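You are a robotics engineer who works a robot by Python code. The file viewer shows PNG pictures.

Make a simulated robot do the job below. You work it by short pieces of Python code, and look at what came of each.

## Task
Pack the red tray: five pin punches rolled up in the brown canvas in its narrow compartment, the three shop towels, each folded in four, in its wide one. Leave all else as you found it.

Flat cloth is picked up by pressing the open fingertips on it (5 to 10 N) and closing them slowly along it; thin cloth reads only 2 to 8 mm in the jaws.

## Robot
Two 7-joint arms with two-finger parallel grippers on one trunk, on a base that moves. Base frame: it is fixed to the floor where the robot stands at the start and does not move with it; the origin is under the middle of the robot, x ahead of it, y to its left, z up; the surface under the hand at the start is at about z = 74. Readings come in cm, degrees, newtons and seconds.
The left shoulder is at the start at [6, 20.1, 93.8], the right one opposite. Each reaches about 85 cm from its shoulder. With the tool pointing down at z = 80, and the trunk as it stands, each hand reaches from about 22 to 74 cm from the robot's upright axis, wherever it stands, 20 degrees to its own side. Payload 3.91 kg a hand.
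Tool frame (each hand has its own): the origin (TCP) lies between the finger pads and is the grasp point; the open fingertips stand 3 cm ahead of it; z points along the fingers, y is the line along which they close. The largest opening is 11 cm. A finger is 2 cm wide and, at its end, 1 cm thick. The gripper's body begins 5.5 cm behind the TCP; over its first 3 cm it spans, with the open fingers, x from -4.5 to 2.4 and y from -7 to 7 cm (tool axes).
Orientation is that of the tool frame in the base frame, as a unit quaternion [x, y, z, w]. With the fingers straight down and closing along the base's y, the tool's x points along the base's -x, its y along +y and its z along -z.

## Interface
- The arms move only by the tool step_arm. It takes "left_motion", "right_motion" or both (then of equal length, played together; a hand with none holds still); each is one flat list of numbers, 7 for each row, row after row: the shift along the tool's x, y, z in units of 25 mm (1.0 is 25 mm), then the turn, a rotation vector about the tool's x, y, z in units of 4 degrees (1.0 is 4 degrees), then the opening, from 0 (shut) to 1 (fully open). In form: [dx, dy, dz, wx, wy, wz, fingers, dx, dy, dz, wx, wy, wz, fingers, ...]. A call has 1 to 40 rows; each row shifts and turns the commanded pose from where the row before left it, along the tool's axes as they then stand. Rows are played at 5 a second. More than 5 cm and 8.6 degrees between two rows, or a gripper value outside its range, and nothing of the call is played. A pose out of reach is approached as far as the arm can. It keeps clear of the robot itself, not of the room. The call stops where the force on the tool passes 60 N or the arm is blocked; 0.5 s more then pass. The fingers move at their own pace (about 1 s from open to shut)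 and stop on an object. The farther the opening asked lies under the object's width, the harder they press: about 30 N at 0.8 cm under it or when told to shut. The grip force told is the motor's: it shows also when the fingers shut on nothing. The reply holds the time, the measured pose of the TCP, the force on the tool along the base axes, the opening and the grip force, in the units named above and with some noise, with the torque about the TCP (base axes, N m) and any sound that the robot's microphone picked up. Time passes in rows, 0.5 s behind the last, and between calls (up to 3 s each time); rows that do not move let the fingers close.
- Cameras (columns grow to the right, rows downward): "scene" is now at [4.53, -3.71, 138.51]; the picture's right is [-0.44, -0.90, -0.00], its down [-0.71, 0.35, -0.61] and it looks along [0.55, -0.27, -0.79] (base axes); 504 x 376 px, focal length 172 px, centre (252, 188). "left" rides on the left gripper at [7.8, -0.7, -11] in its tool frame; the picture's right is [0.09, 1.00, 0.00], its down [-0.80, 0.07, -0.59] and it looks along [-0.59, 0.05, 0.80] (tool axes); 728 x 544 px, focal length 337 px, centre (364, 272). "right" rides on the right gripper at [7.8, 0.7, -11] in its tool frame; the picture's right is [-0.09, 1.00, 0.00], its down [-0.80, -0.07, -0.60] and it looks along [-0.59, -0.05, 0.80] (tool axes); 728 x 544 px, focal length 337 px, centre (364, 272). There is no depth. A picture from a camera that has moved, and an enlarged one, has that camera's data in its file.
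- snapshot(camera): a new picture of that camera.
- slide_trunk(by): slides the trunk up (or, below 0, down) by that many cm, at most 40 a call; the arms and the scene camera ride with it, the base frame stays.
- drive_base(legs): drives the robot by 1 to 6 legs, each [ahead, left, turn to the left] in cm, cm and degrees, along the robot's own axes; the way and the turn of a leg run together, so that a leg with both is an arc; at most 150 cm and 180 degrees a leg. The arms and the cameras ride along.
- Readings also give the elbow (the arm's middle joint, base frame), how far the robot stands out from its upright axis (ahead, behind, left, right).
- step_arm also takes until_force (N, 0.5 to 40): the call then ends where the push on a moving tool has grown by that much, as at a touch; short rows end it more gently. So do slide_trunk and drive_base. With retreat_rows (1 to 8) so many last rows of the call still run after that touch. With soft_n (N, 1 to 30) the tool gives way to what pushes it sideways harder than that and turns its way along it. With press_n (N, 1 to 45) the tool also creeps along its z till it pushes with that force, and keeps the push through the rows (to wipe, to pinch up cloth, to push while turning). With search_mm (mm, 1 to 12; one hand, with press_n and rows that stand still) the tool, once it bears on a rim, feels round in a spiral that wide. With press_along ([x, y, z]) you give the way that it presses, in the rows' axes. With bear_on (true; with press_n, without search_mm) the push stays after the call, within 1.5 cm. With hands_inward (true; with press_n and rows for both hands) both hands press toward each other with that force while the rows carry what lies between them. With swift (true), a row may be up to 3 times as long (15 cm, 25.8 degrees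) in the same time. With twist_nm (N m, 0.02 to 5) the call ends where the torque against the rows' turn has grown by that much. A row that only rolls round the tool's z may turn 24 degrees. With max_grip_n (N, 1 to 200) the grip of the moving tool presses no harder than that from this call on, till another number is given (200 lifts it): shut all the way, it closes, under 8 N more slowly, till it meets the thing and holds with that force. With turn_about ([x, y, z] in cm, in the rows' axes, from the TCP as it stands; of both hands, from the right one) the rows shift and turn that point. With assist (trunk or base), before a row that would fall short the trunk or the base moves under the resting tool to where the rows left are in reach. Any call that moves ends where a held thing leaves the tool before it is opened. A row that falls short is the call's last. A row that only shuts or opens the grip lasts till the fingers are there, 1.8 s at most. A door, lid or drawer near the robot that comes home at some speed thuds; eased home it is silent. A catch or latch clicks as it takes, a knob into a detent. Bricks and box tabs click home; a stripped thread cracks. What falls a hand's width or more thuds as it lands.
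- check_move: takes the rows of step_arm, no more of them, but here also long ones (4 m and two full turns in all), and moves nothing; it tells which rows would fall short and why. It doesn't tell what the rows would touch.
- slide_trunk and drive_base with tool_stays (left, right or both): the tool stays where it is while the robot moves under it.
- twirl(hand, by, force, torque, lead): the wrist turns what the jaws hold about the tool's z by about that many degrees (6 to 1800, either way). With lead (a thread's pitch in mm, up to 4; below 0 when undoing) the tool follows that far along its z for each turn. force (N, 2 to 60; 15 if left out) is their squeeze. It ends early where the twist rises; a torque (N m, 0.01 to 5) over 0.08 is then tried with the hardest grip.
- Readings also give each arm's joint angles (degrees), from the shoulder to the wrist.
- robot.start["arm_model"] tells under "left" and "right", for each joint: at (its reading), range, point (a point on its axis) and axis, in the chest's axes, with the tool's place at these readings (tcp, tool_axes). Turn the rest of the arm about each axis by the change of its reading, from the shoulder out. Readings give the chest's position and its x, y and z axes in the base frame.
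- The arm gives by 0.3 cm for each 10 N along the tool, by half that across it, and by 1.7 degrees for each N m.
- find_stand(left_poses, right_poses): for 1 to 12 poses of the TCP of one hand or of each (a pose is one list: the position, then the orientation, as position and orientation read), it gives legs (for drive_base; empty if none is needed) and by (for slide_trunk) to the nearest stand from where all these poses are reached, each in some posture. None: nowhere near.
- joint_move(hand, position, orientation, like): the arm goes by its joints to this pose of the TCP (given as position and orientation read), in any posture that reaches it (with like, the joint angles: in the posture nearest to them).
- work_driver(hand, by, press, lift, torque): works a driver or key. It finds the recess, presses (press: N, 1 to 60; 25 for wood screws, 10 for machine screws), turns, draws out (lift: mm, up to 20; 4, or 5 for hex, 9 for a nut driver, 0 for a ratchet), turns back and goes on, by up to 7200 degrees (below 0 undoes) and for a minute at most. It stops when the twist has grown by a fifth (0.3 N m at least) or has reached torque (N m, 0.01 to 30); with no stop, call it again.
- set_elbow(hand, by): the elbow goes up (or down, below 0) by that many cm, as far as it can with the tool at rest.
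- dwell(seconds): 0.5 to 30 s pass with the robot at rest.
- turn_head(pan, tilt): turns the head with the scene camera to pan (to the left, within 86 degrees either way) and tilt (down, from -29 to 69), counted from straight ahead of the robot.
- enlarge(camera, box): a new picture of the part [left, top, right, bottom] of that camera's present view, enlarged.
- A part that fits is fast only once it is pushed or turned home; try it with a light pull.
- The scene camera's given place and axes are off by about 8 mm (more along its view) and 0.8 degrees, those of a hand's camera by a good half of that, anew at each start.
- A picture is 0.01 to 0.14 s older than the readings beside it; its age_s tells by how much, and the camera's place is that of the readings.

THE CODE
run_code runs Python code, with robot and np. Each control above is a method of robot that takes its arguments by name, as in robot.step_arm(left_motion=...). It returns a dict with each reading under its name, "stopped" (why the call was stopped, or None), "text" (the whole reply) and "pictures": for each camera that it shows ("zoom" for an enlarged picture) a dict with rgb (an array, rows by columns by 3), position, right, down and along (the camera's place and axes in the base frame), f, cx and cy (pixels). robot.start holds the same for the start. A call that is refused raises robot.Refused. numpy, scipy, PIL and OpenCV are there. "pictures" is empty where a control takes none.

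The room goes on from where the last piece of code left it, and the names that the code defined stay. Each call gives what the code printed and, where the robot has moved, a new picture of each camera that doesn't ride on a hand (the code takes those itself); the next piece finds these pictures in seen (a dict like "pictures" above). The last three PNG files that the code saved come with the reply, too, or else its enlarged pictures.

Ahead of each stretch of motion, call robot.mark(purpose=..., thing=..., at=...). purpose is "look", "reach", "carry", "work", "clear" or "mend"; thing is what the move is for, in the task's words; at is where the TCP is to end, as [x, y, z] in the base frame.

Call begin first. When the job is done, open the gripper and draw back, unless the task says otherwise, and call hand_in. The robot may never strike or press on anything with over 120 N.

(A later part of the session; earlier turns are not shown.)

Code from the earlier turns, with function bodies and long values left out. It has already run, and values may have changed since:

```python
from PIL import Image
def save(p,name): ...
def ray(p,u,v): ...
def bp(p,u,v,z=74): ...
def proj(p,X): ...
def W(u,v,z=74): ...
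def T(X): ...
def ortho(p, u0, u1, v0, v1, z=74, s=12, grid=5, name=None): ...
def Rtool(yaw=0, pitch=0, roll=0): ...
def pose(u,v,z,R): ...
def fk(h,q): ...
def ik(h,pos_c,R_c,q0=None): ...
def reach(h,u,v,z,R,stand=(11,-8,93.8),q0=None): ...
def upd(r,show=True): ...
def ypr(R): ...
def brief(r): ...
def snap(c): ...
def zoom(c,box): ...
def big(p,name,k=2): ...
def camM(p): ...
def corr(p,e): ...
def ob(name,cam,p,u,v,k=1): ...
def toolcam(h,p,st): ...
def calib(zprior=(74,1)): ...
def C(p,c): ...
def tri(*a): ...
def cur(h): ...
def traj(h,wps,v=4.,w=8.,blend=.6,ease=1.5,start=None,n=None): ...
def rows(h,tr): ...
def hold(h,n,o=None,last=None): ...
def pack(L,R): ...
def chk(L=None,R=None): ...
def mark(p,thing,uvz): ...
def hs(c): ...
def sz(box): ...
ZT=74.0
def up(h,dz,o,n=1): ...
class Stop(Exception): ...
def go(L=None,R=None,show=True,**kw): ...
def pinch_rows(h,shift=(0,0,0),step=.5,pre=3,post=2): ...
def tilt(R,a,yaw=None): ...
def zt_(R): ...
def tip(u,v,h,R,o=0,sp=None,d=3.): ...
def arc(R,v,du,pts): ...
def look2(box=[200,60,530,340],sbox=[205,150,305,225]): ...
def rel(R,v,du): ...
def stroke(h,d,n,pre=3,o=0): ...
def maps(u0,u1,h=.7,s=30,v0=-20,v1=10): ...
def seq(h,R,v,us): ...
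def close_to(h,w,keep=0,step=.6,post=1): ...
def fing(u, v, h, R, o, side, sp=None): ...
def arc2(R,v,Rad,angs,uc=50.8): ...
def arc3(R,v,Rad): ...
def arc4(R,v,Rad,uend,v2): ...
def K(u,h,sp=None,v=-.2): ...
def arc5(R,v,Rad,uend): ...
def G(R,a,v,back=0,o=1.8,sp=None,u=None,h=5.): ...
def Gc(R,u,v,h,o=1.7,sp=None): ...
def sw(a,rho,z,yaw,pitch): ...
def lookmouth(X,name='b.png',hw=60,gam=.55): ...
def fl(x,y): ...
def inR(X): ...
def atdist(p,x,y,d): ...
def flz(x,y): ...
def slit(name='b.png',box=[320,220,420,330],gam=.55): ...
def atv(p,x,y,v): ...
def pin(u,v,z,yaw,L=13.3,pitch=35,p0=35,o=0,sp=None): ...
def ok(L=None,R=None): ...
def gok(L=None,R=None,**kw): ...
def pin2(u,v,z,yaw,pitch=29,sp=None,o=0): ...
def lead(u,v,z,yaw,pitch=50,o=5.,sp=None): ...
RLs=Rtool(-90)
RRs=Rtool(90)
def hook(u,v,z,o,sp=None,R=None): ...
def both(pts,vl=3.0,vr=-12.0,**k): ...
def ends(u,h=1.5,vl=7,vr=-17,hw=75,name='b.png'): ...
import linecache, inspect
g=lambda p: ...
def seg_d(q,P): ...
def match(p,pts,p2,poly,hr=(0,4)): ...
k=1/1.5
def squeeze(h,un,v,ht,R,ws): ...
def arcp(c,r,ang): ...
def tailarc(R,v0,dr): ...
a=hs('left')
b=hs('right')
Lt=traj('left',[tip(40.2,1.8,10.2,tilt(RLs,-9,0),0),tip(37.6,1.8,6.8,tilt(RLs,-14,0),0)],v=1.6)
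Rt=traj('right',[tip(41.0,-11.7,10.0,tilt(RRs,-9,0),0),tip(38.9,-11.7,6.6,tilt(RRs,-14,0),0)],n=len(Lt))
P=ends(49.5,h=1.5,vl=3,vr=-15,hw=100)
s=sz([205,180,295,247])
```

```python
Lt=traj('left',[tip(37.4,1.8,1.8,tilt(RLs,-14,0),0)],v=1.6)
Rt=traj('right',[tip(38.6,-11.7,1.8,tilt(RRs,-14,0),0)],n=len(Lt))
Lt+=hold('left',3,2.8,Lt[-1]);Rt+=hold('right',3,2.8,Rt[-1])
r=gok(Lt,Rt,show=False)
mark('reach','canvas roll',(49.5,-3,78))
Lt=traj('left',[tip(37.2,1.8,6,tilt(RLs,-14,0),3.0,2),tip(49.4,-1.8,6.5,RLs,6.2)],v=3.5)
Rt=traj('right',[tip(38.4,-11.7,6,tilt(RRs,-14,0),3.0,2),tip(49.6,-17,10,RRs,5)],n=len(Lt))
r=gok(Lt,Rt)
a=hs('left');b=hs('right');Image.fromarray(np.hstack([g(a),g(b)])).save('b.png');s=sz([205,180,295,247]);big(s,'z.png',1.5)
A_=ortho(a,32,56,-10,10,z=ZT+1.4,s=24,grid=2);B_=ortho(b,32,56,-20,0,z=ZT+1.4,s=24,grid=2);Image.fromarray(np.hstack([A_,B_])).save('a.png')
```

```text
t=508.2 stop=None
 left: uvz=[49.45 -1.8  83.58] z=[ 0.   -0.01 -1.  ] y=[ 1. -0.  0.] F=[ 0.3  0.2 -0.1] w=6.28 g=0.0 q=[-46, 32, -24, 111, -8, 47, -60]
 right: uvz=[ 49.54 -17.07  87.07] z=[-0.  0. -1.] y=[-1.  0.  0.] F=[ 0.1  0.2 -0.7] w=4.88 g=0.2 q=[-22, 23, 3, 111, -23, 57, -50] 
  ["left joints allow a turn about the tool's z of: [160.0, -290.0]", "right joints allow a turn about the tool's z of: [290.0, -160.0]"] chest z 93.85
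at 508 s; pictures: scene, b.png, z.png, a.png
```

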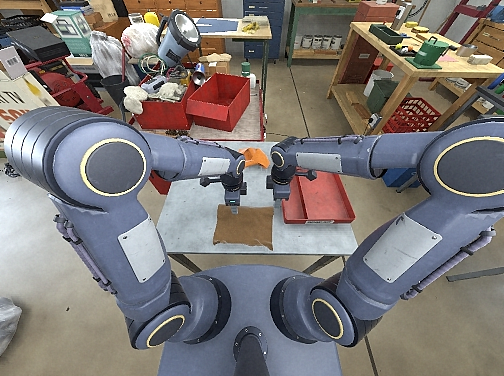

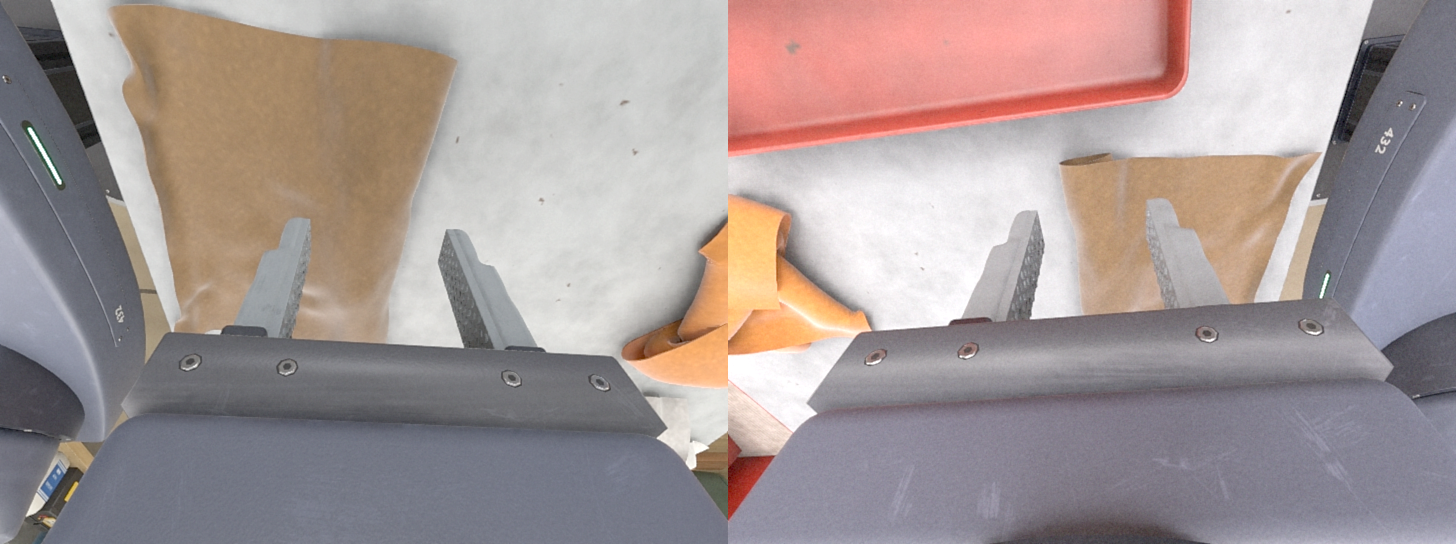

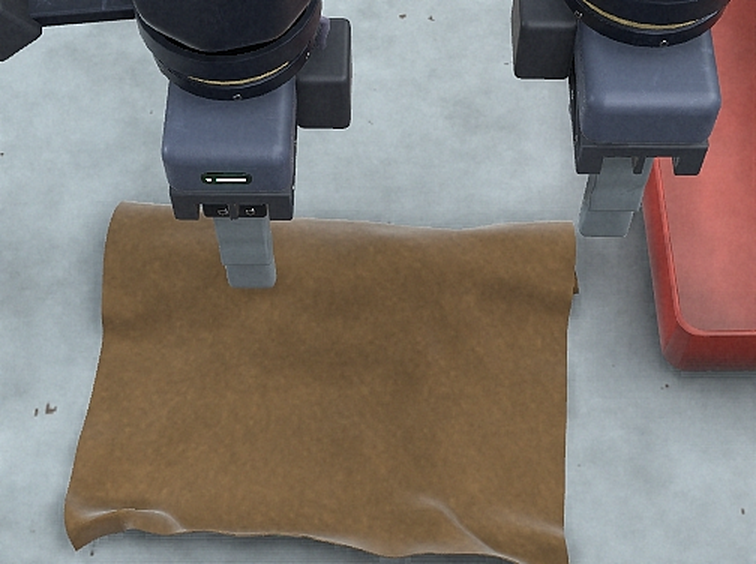

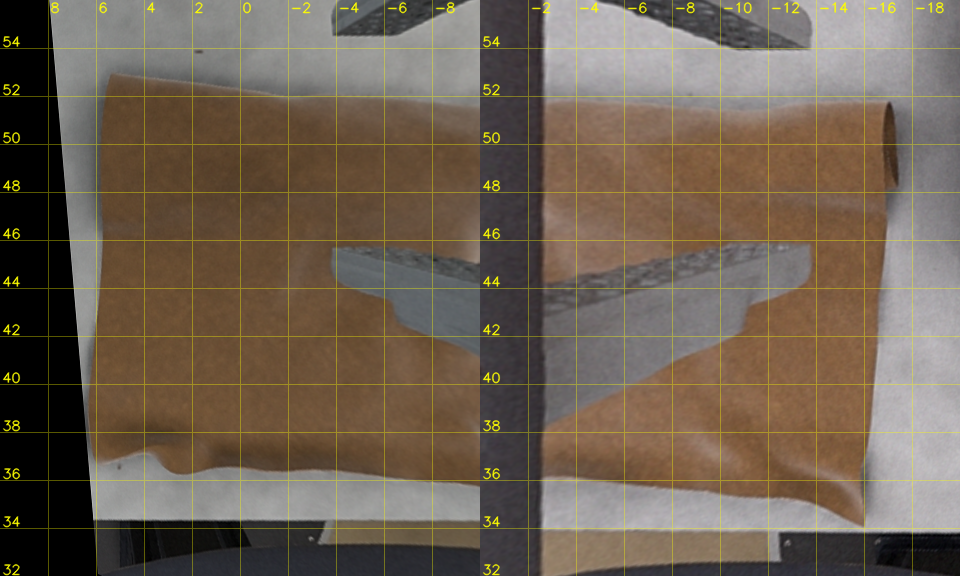

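```python
def Gp(yaw,roll,c,back=0,o=0,sp=None,pitch=0):
    R=Rtool(yaw,pitch,roll);p=np.array([c[0],c[1],ZT+c[2]],float)-(1.7+back)*zt_(R)
    return (p,R,o) if sp is None else (p,R,o,sp)
def leftwind(c1,rl=-88):
    c0=np.array([49.5,-3.2,1.5]);c1=np.array(c1,float);w=[Gp(-90,0,c0)]
    w+=[Gp(-90,-2,c0+[-1,0,2.5],sp=1),Gp(-88,-8,c0+[-3,0,8])]
    cm=c0+[-3,0,8]
    for f in np.linspace(0,1,7)[1:]: w.append(Gp(-88*(1-f),-8+(rl+8)*f,cm+(c1-cm)*np.array([f,f,min(1,f*1.7)])))
    return w
for c1 in[(48,-7,17),(52,-7,17),(45,-7,20)]:
    Lw=leftwind(c1)
    c2=np.array(c1)+[2.6,0,0]
    Rw=[Gp(90,0,(49.6,-19,12))]*3+[Gp(90*(1-f),88*f,(49.6+(c2[0]-49.6)*f,-19+(c2[1]+19)*f,12+(c2[2]-12)*min(1,f*2)),back=10*f) for f in np.linspace(0,1,7)[1:]]
    Lw=[x[:3] for x in Lw]+[Lw[-1][:3]]*2;Rw+=[Gp(0,88,c2,0,6)]*2
    print(c1,ok(Lw,Rw))
```

```text
(48, -7, 17) True
(52, -7, 17) True
(45, -7, 20) True
at 508 s; pictures: scene
```

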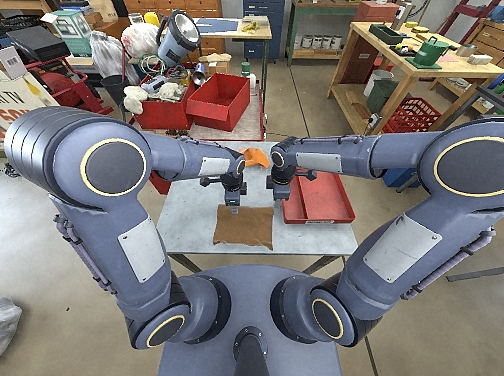

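```python
r=gok(traj('left',[tip(49.6,-3.2,3.2,RLs,6.2),tip(49.6,-3.2,0.3,RLs,6.2,1)],v=2.2),None,until_force=8,show=False);print(cur('left')[0],r['stopped'])
mark('work','canvas roll',(49.6,-3.2,77.3))
p,R=cur('left')
r=go([(p,R,w) for w in(5.4,4.7,4.1,3.5,2.9,2,1,0,0)],None,max_grip_n=25)
a=hs('left');b=hs('right');Image.fromarray(np.hstack([g(a),g(b)])).save('b.png');s=sz([205,180,295,247]);big(s,'z.png',1.5)
```

```text
[49.57744908 -3.21972718 77.27      ] None
t=514.7 stop=None
 left: uvz=[49.6  -3.22 77.36] z=[ 0.    0.01 -1.  ] y=[1. 0. 0.] F=[0.1 0.5 3.2] w=2.56 g=22.8 q=[-43, 42, -21, 112, -7, 37, -58]
 right: uvz=[ 49.53 -17.06  87.06] z=[-0.  0. -1.] y=[-1.  0.  0.] F=[ 0.3  0.1 -0.7] w=4.88 g=0.1 q=[-22, 23, 3, 111, -23, 57, -50] 
  ["left joints allow a turn about the tool's z of: [160.0, -290.0]"] chest z 93.85
at 515 s; pictures: scene, b.png, z.png
```

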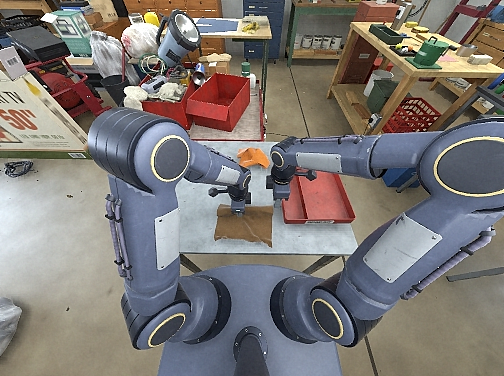

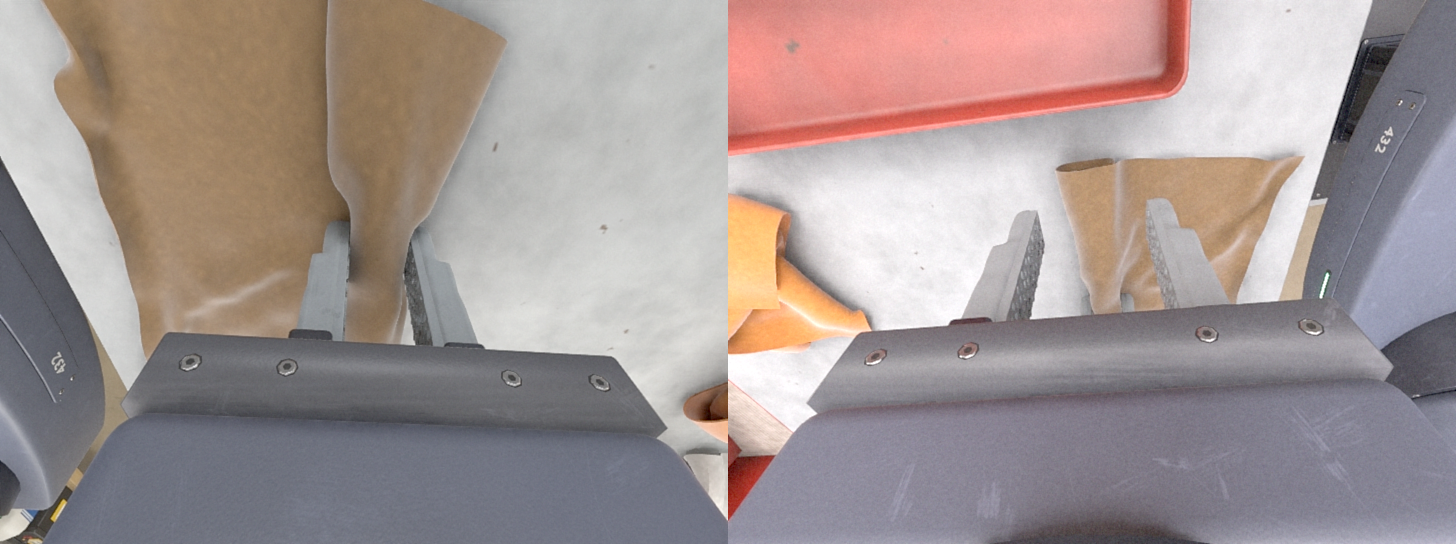

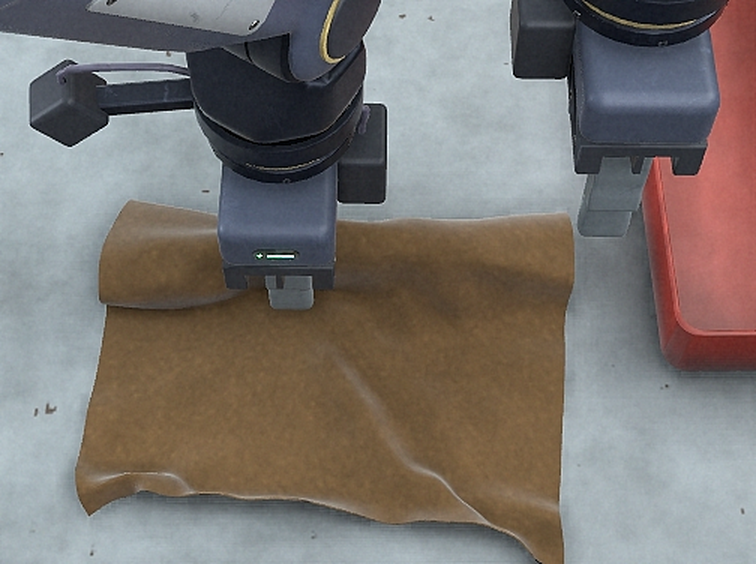

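```python
c0=np.array([49.6,-3.2,1.6])
mark('work','canvas roll',(47,-3.2,86))
Lt=traj('left',[Gp(-90,-1,c0+[-.5,0,1.8],sp=.7),Gp(-89,-6,c0+[-2.5,0,7.5])],v=1.6)
Rt=traj('right',[Gp(80,8,(50,-25,15),o=5.5)],n=len(Lt))
r=gok(Lt+hold('left',2,0,Lt[-1]),Rt+hold('right',2,None,Rt[-1]))
a=hs('left');b=hs('right');Image.fromarray(np.hstack([g(a),g(b)])).save('b.png');s=sz([200,170,300,245]);big(s,'z.png',1.5)
```

```text
t=517.0 stop=None
 left: uvz=[47.26 -3.21 84.75] z=[-0.11  0.   -0.99] y=[ 0.99  0.02 -0.11] F=[ 0.4  0.1 -1.8] w=2.4 g=23.3 q=[-47, 32, -22, 109, -4, 55, -58]
 right: uvz=[ 50.28 -25.01  90.75] z=[-0.13  0.02 -0.99] y=[-0.98  0.17  0.13] F=[ 0.8  0.1 -0.6] w=5.48 g=0.1 q=[-14, 18, -1, 104, -17, 70, -58] 
  ["left joints allow a turn about the tool's z of: [170.0, -290.0]", "right joints allow a turn about the tool's z of: [310.0, -120.0]"] chest z 93.84
at 517 s; pictures: scene, b.png, z.png
```

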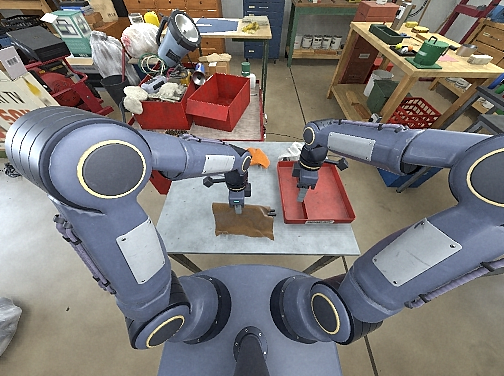

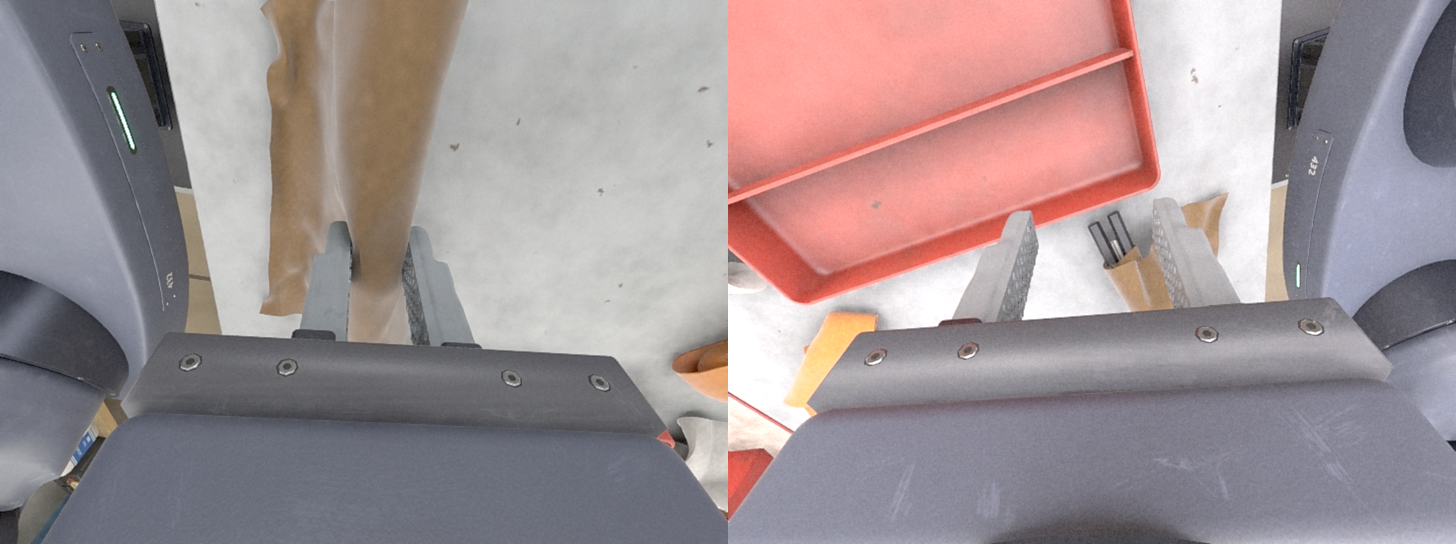

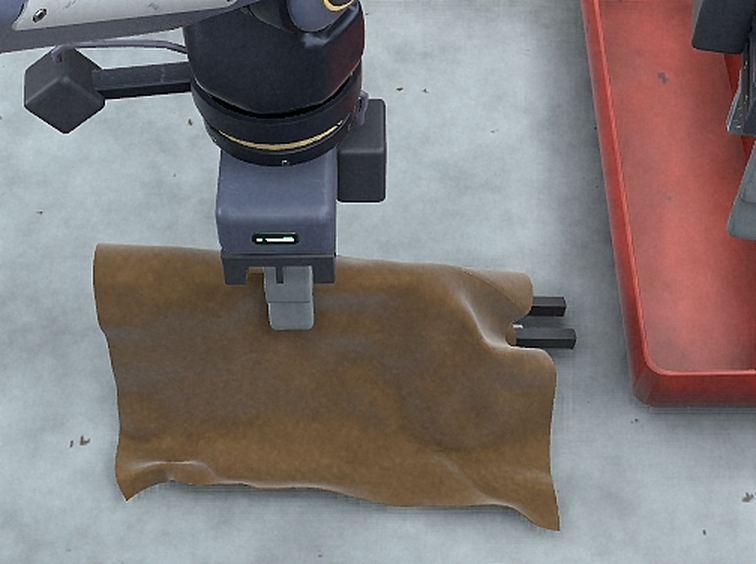

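```python
b=C(zoom('right',[330,180,510,315]),'right');s=sz([245,195,290,229]);Image.fromarray(g(b)).resize((1092,816)).save('b.png');big(s,'z.png',1.5)
r=upd(robot.dwell(seconds=.5),False);print(r['left_mean force'],r['left_ft_torque'],r['left_gripper_width'])
```

```text
[0.28, -0.11, -1.83] [0.06, 0.02, -0.01] 2.4
at 518 s; pictures: scene, b.png, z.png
```

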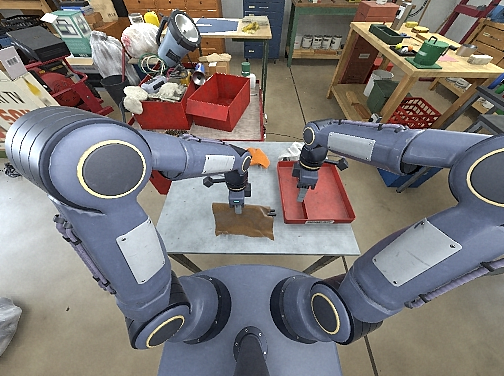

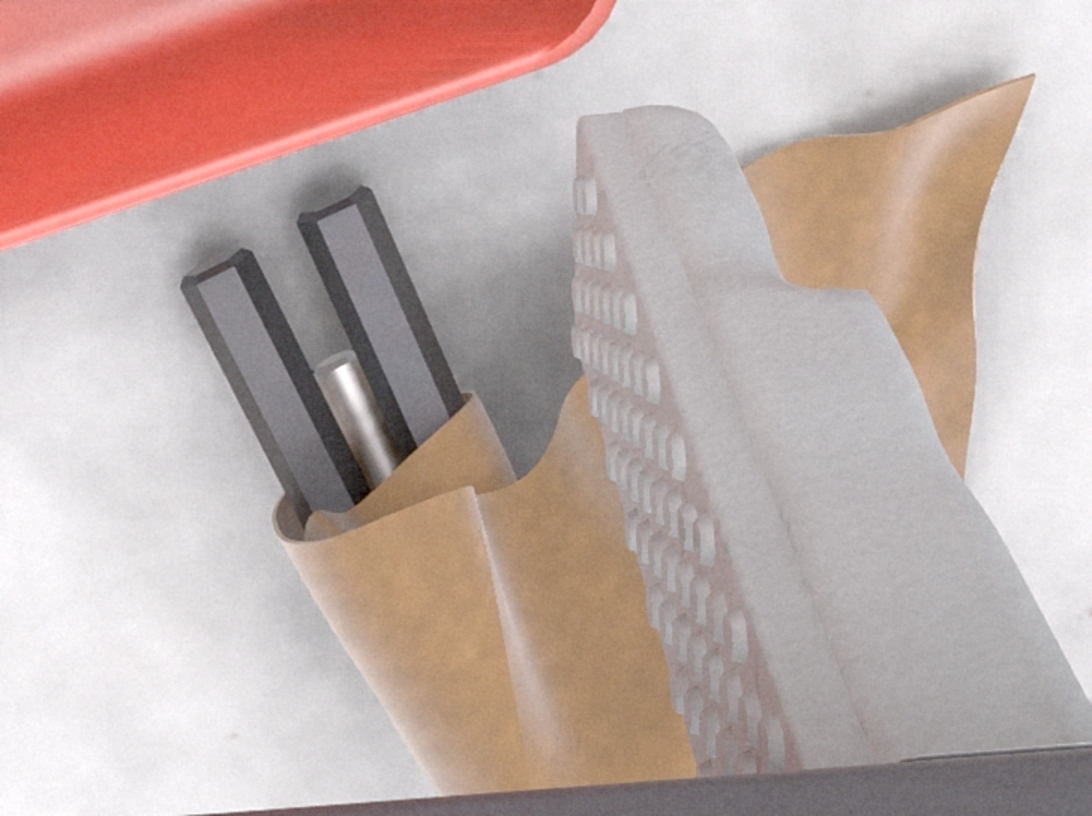

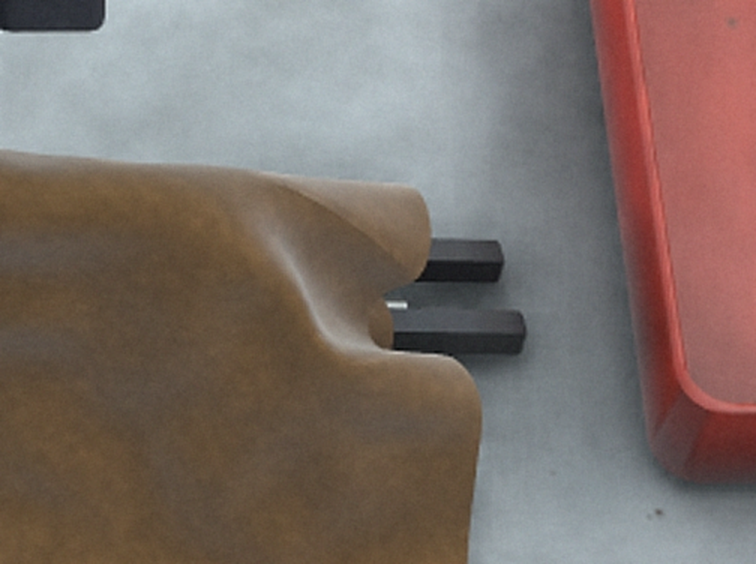

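```python
print('far butt',tri((b,213*k,268*k),(s,500*k,258*k)),'near butt',tri((b,333*k,203*k),(s,522*k,330*k)),'pin',tri((b,337*k,360*k),(s,406*k,305*k)))
print('mouth far',tri((b,275*k,520*k),(s,425*k,200*k)),'near',tri((b,470*k,395*k),(s,392*k,345*k)), 'top',tri((b,470*k,488*k),(s,405*k,287*k)))
print('far body',tri((b,330*k,500*k),(s,430*k,260*k)),'near body',tri((b,435*k,420*k),(s,395*k,328*k)))
a=hs('left');s2=sz([205,190,250,224]);big(s2,'z.png',1.5)
```

```text
far butt (array([ 50.03, -17.69,  74.84]), np.float64(0.0)) near butt (array([ 48.04, -18.1 ,  74.81]), np.float64(0.01)) pin (array([ 48.68, -15.32,  74.71]), np.float64(0.1))
mouth far (array([ 50.08, -15.39,  78.08]), np.float64(0.2)) near (array([ 46.94, -14.78,  75.98]), np.float64(0.12)) top (array([ 47.43, -14.85,  78.25]), np.float64(0.02))
far body (array([ 48.99, -15.33,  77.62]), np.float64(0.5)) near body (array([ 47.45, -14.77,  76.16]), np.float64(0.04))
at 518 s; pictures: z.png
```

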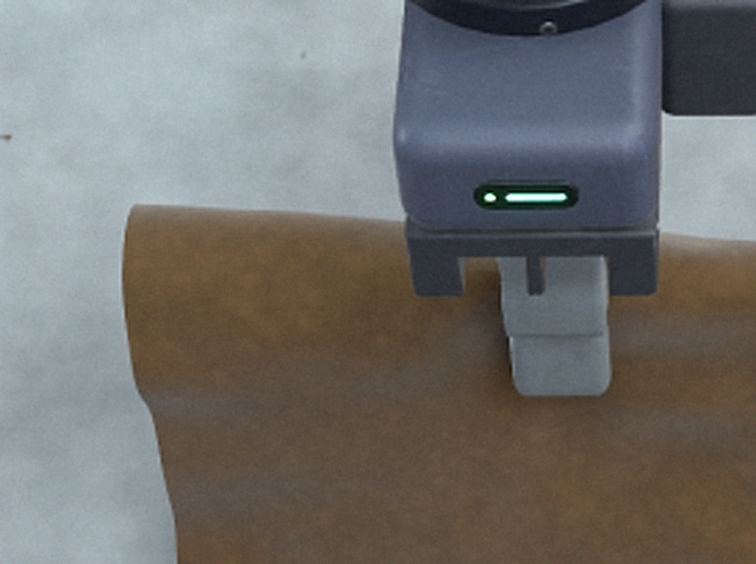

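```python
mark('mend','canvas roll',(49.3,-3.2,77.4))
Lt=traj('left',[Gp(-90,-2,(48.3,-3.3,4.5)),Gp(-90,0,(49.2,-3.3,1.65),sp=.8)],v=1.4)
r=gok(Lt,None)
b=C(zoom('right',[300,160,540,340]),'right');s=sz([205,180,295,247]);Image.fromarray(g(b)).resize((1092,816)).save('b.png');big(s,'z.png',1.5)
```

```text
t=519.7 stop=None
 left: uvz=[49.28 -3.34 77.4 ] z=[ 0. -0. -1.] y=[ 1. -0.  0.] F=[-0.   0.1  3.4] w=2.4 g=23.0 q=[-43, 42, -21, 113, -6, 37, -59]
 right: uvz=[ 50.25 -25.    90.75] z=[-0.13  0.02 -0.99] y=[-0.98  0.17  0.13] F=[ 0.8  0.2 -0.7] w=5.48 g=0.0 q=[-14, 18, -1, 104, -17, 70, -58] 
  ["left joints allow a turn about the tool's z of: [160.0, -290.0]"] chest z 93.85
at 520 s; pictures: scene, b.png, z.png
```

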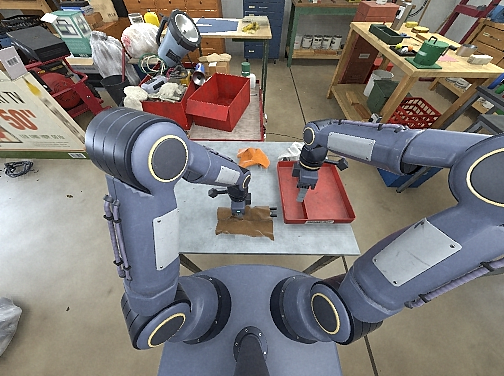

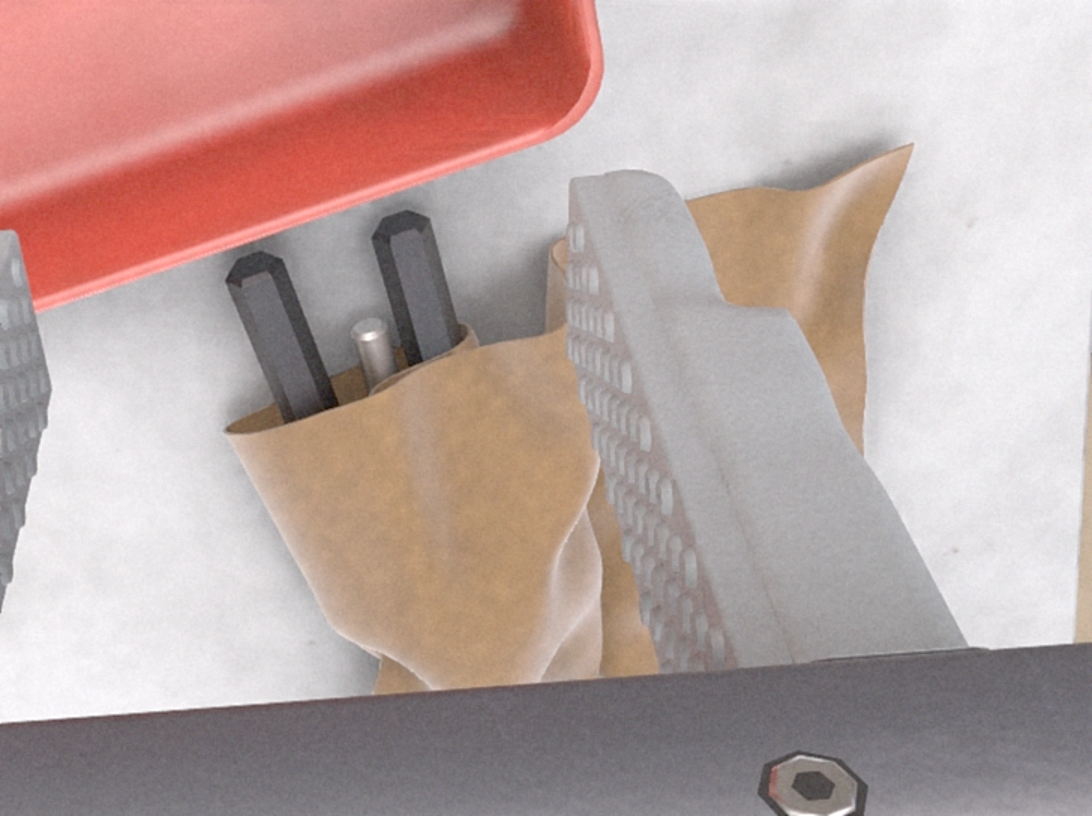

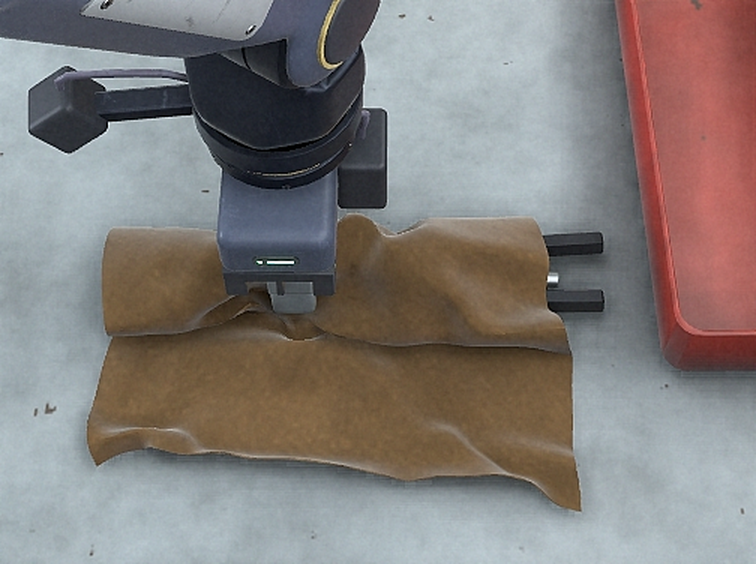

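```python
mark('mend','canvas roll',(50.3,3.7,77.5))
Lt=traj('left',[Gp(-90,0,(50.3,3.7,1.8))],v=1.0)
Rt=traj('right',[tip(50,-16,6,RRs,2.0)],n=len(Lt))
r=gok(Lt,Rt)
a=hs('left');b=C(zoom('right',[220,130,520,355]),'right');s=sz([190,180,280,247]);Image.fromarray(np.hstack([g(a),g(b)])).save('b.png');big(s,'z.png',1.5)
```

```text
t=522.6 stop=None
 left: uvz=[50.29  3.79 77.39] z=[ 0. -0. -1.] y=[ 1. -0.  0.] F=[ 0.8  0.  -0.3] w=2.4 g=23.4 q=[-36, 37, -25, 116, -8, 35, -69]
 right: uvz=[ 49.97 -15.98  82.94] z=[-0. -0. -1.] y=[-1.  0.  0.] F=[ 0.7 -0.3 -0.7] w=2.16 g=0.1 q=[-24, 30, 0, 112, -24, 50, -48] 
  ["left joints allow a turn about the tool's z of: [150.0, -300.0]", "right joints allow a turn about the tool's z of: [290.0, -160.0]"] chest z 93.83
at 523 s; pictures: scene, b.png, z.png
```

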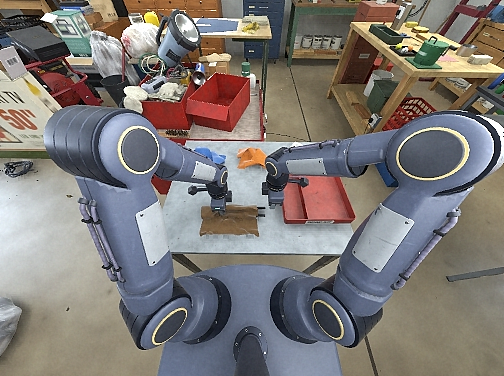

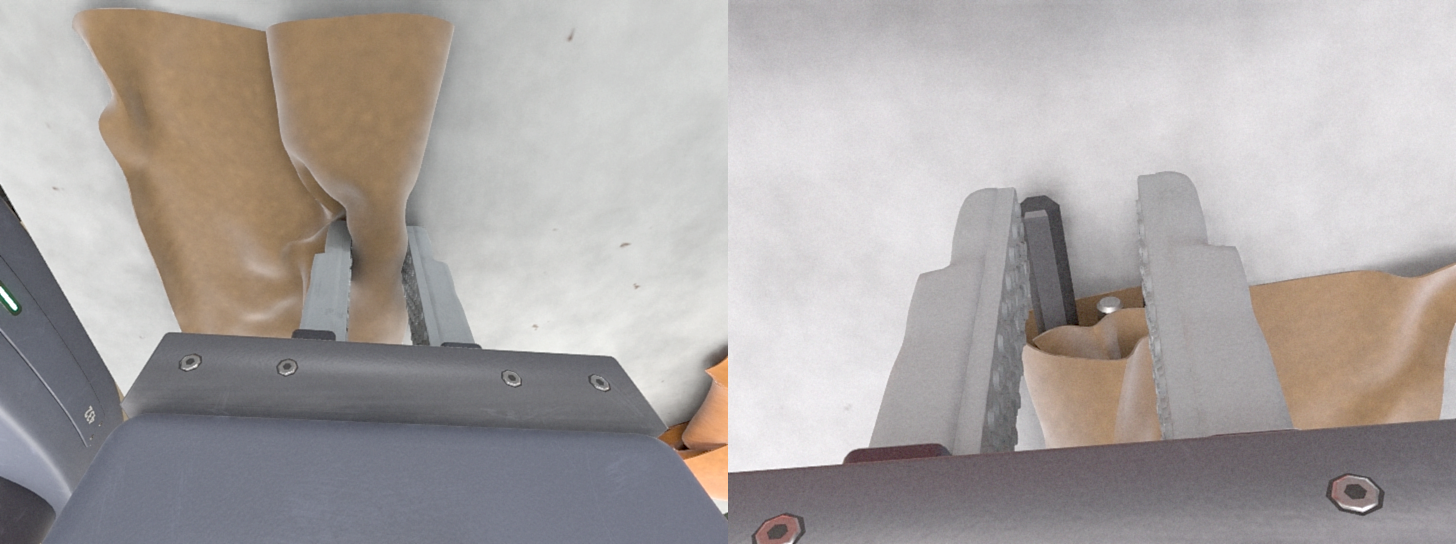

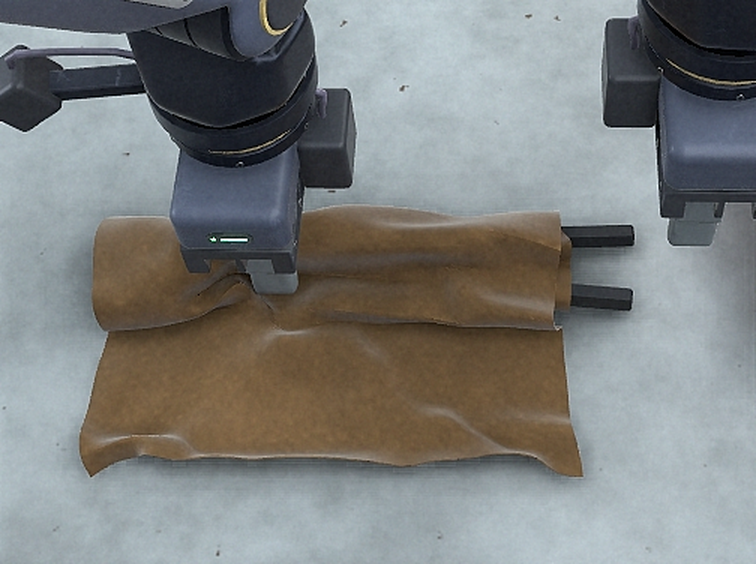

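```python
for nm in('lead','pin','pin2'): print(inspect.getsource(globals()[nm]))
b=C(zoom('right',[320,190,440,280+40]),'right');s=sz([243,198,273,221]);Image.fromarray(g(b)).save('b.png');big(s,'z.png',1.5)
print(b['rgb'].shape)
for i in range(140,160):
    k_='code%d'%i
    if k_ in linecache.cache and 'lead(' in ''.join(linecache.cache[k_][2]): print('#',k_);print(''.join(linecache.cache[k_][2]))
```

```text
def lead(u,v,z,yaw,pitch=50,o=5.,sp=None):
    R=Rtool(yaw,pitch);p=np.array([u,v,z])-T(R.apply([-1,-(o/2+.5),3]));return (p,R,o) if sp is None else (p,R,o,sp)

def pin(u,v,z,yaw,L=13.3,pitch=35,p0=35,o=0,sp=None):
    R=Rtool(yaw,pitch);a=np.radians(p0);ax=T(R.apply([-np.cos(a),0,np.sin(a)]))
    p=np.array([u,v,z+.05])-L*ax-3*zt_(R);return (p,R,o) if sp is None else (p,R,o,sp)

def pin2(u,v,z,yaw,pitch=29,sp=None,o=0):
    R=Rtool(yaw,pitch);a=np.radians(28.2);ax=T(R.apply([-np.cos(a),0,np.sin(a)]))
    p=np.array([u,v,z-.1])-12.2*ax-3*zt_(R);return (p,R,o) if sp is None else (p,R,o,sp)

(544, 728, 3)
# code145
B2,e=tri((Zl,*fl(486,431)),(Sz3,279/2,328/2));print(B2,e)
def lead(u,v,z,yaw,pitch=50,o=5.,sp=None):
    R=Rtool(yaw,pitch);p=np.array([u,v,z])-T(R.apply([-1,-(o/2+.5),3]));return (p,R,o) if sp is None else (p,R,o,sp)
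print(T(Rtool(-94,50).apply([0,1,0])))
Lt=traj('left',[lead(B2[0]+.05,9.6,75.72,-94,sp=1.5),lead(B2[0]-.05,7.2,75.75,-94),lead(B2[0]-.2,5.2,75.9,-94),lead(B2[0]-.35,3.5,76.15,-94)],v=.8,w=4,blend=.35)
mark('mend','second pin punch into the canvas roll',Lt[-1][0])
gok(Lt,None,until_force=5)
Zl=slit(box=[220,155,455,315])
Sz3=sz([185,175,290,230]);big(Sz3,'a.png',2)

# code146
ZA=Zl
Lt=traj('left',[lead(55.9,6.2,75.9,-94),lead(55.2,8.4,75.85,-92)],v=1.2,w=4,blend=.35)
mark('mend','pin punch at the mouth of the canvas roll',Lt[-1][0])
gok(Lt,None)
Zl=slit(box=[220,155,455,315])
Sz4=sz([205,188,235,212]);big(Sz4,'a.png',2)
at 523 s; pictures: b.png, z.png
```

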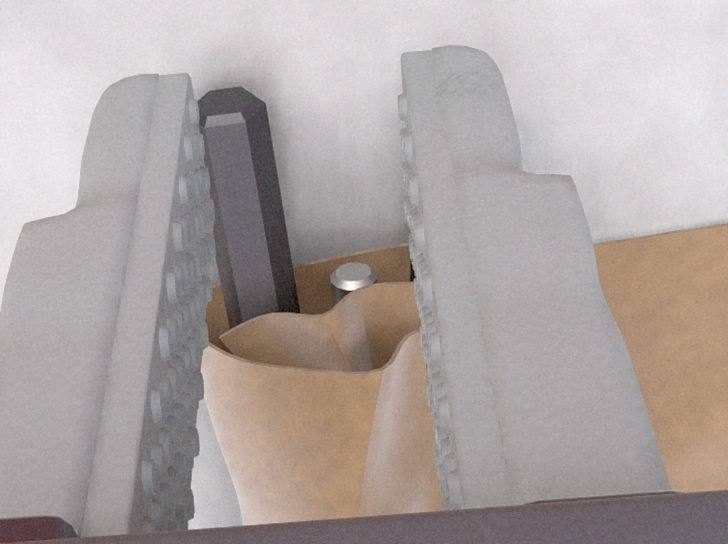

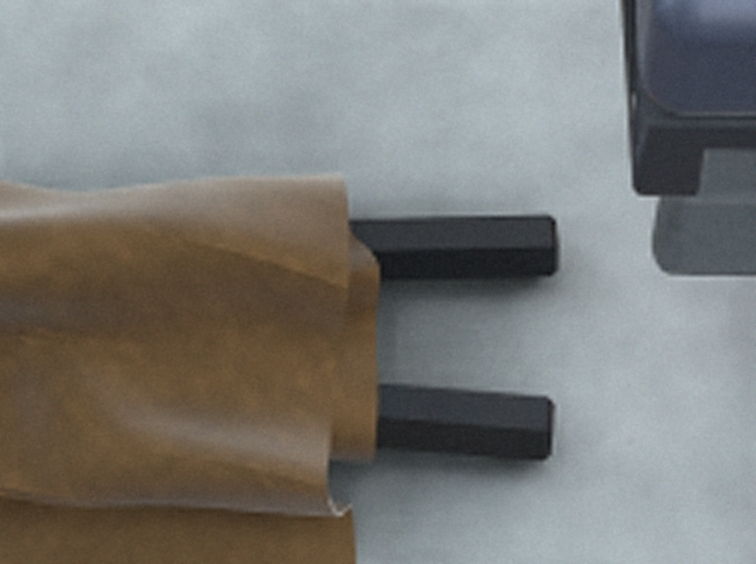

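```python
print('far butt',tri((b,231*k*1.5,107*k*1.5),(s,557*k,246*k)))
print('near butt',T(bp(s,553*k,428*k,ZT+.6)).round(2),'far',T(bp(s,557*k,246*k,ZT+.6)).round(2),T(bp(b,231,107,ZT+.6)).round(2),'pin',T(bp(b,353,275,ZT+.7)).round(2))
print('bottom edge',T(bp(b,350,253,ZT+.1)).round(2),'flap edge',tri((b,390,283),(s,378*k,400*k)),'outer top',tri((b,380,371),(s,331*k,400*k)))
print(T(bp(s,380*k,417*k,ZT+.6)).round(2),T(bp(s,380*k,248*k,ZT+.6)).round(2))
```

```text
far butt (array([ 51.17, -13.8 ,  74.87]), np.float64(0.02))
near butt [ 47.81 -13.6   74.6 ] far [ 51.34 -13.82  74.6 ] [ 51.17 -13.68  74.6 ] pin [ 49.55 -10.46  74.7 ]
bottom edge [ 49.57 -10.51  74.1 ] flap edge (array([ 48.67, -10.42,  74.56]), np.float64(0.36)) outer top (array([48.67, -9.43, 75.29]), np.float64(0.72))
[ 47.99 -10.64  74.6 ] [ 51.27 -10.7   74.6 ]
at 523 s; pictures: none, as the robot has not moved
```

```python
Rp=Rtool(90,35)
mark('mend','pin punches',(50.55,-9.8,77.3))
p,R=cur('left')
Rt=traj('right',[tip(50.55,-15.6,3.2,Rp,.4),tip(50.55,-15.2,.87,Rp,.4,1)],v=2.2,w=7)
Lt=traj('left',[(p+[0,0,.25],R,4.7)],n=len(Rt))
r=gok(Lt,Rt,show=False)
r=go(None,traj('right',[tip(50.5,-8.3,.87,Rp,.4)],v=.5,ease=1),until_force=7)
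a=hs('left');b=C(zoom('right',[220,130,520,355]),'right');s=sz([190,180,280,247]);Image.fromarray(np.hstack([g(a),g(b)])).save('b.png');big(s,'z.png',1.5)
```

```text
t=527.3 stop=stopped in row 10 (right hand): the force on the tool changed by as much as was asked; the commanded pose now lies on the row's line, as far along as the tool got
 left: uvz=[50.3   3.89 77.57] z=[ 0.01 -0.   -1.  ] y=[ 1.   -0.    0.01] F=[0.1 0.4 1. ] w=4.52 g=0.1 q=[-36, 36, -25, 116, -9, 35, -68]
 right: uvz=[ 50.55 -13.58  77.36] z=[ 0.    0.57 -0.82] y=[-1.  0. -0.] F=[ 0.3 -0.7  0.5] w=0.48 g=0.0 q=[12, 38, 21, 118, 5, 25, -90] 
  ["right joints allow a turn about the tool's z of: [320.0, -140.0]", "stopped in row 10 (right hand): the force on the tool changed by as much as was asked; the commanded pose now lies on the row's line, as far along as the tool got"] chest z 93.83
at 527 s; pictures: scene, b.png, z.png
```

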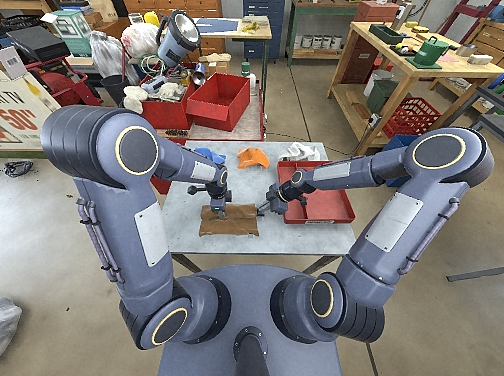

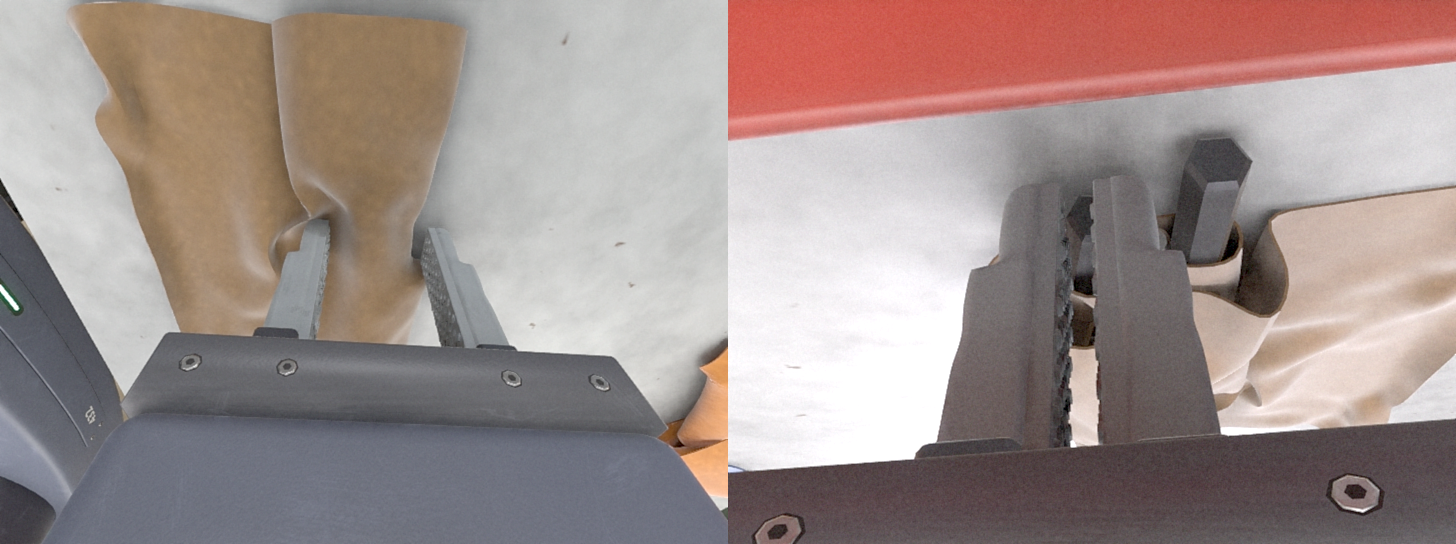

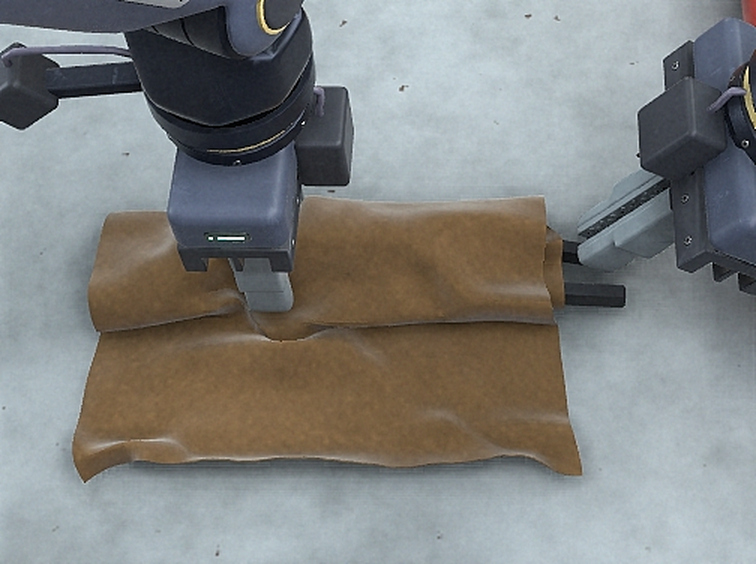

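```python
b=np.mean([zoom('right',[310,180,470,300])['rgb'].astype(float) for i in range(3)],0)[::-1,::-1]
Image.fromarray(np.clip((b/170)**.55*255,0,255).astype(np.uint8)).resize((1092,816)).save('b.png')
s=sz([243,198,273,221]);big(s,'z.png',1.5)
Image.fromarray(g(hs('right'))).save('a.png')
```

```text
at 527 s; pictures: b.png, z.png, a.png
```

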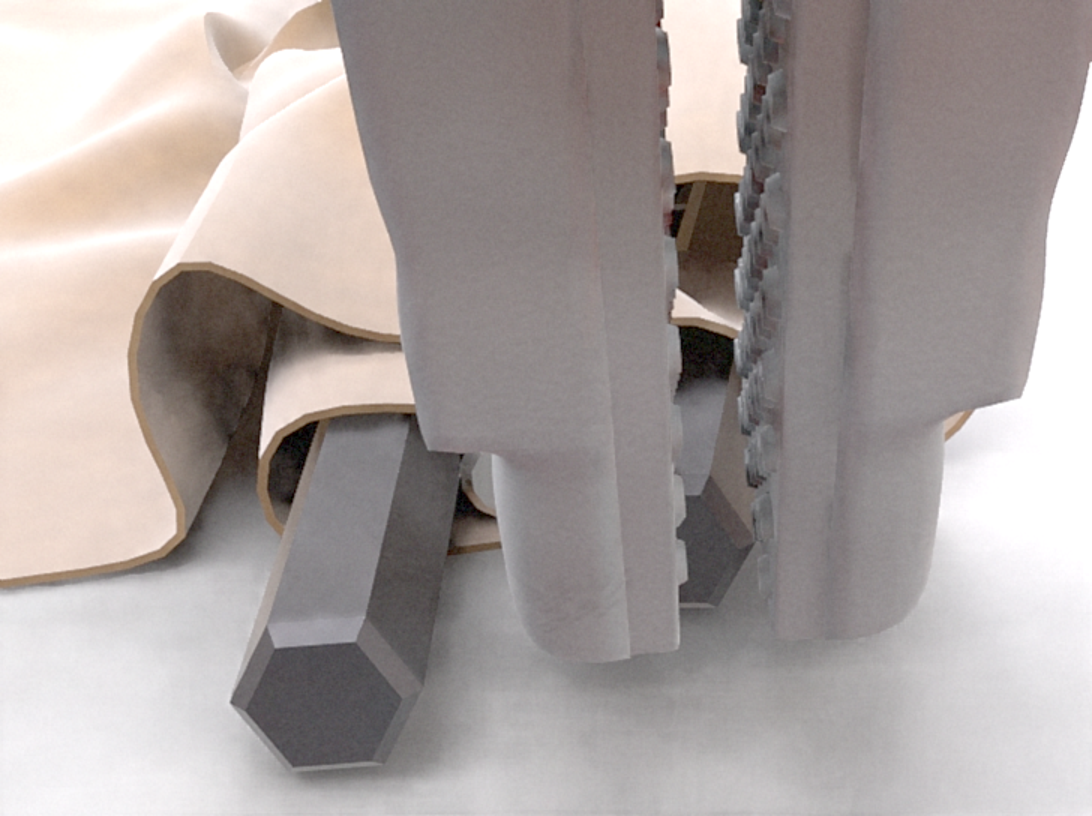

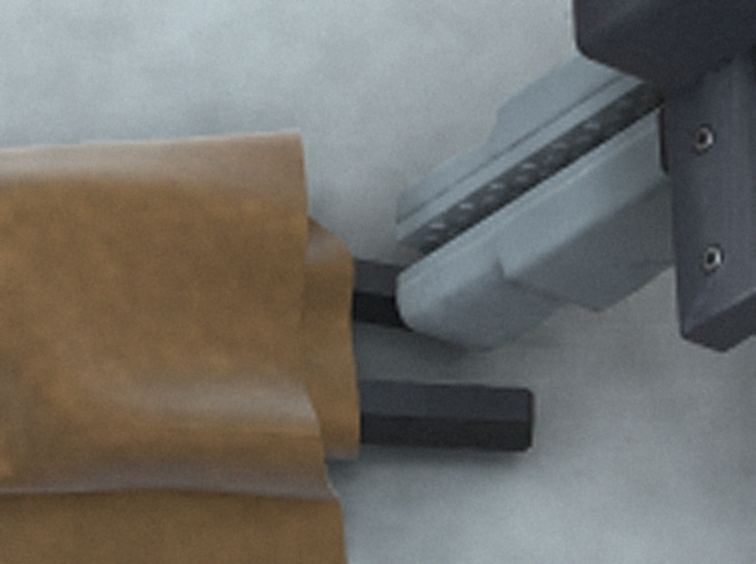

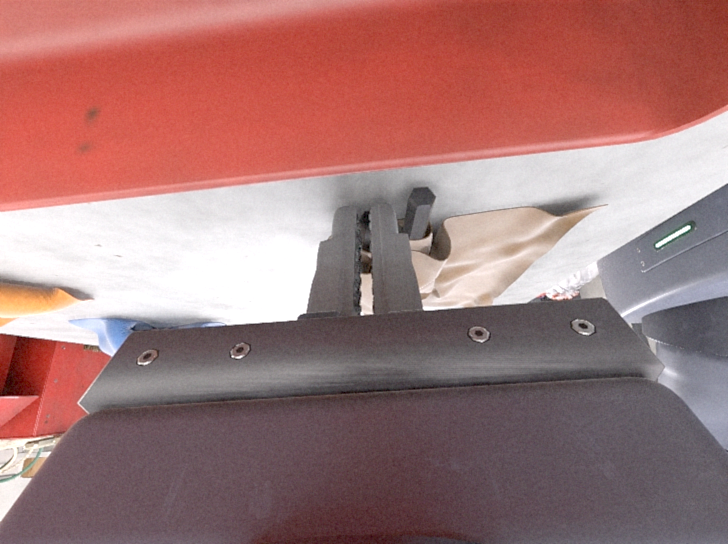

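```python
Rp=Rtool(90,18)
mark('mend','pin punches',(49.1,-9,77.4))
Rt=traj('right',[tip(50.4,-14.6,.85,Rtool(90,26),.6),tip(49.1,-15.2,.62,Rp,.6)],v=1.5,w=6,blend=.3)
r=gok(None,Rt,show=False)
r=go(None,traj('right',[tip(49.1,-11.4,.62,Rp,.6)],v=.5,ease=1),until_force=9)
def flipz(c,box,name='b.png'):
    b=np.mean([zoom(c,box)['rgb'].astype(float) for i in range(3)],0)[::-1,::-1]
    Image.fromarray(np.clip((b/170)**.55*255,0,255).astype(np.uint8)).resize((1092,816)).save(name)
flipz('right',[280,165,470,307]);s=sz([190,180,280,247]);big(s,'z.png',1.5)
```

```text
t=531.1 stop=stopped in row 9 (right hand): the force on the tool changed by as much as was asked; the commanded pose now lies on the row's line, as far along as the tool got
 left: uvz=[50.33  4.21 77.59] z=[ 0.    0.01 -1.  ] y=[1.   0.01 0.  ] F=[1.  2.5 0.7] w=4.52 g=0.2 q=[-36, 36, -25, 116, -9, 36, -68]
 right: uvz=[ 49.07 -12.92  77.46] z=[-0.01  0.31 -0.95] y=[-1.   -0.    0.01] F=[-0.  -2.5 -1.1] w=0.48 g=0.1 q=[-14, 35, 3, 118, -8, 28, -67] 
  ["right joints allow a turn about the tool's z of: [300.0, -150.0]", "stopped in row 9 (right hand): the force on the tool changed by as much as was asked; the commanded pose now lies on the row's line, as far along as the tool got"] chest z 93.83
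at 531 s; pictures: scene, b.png, z.png
```

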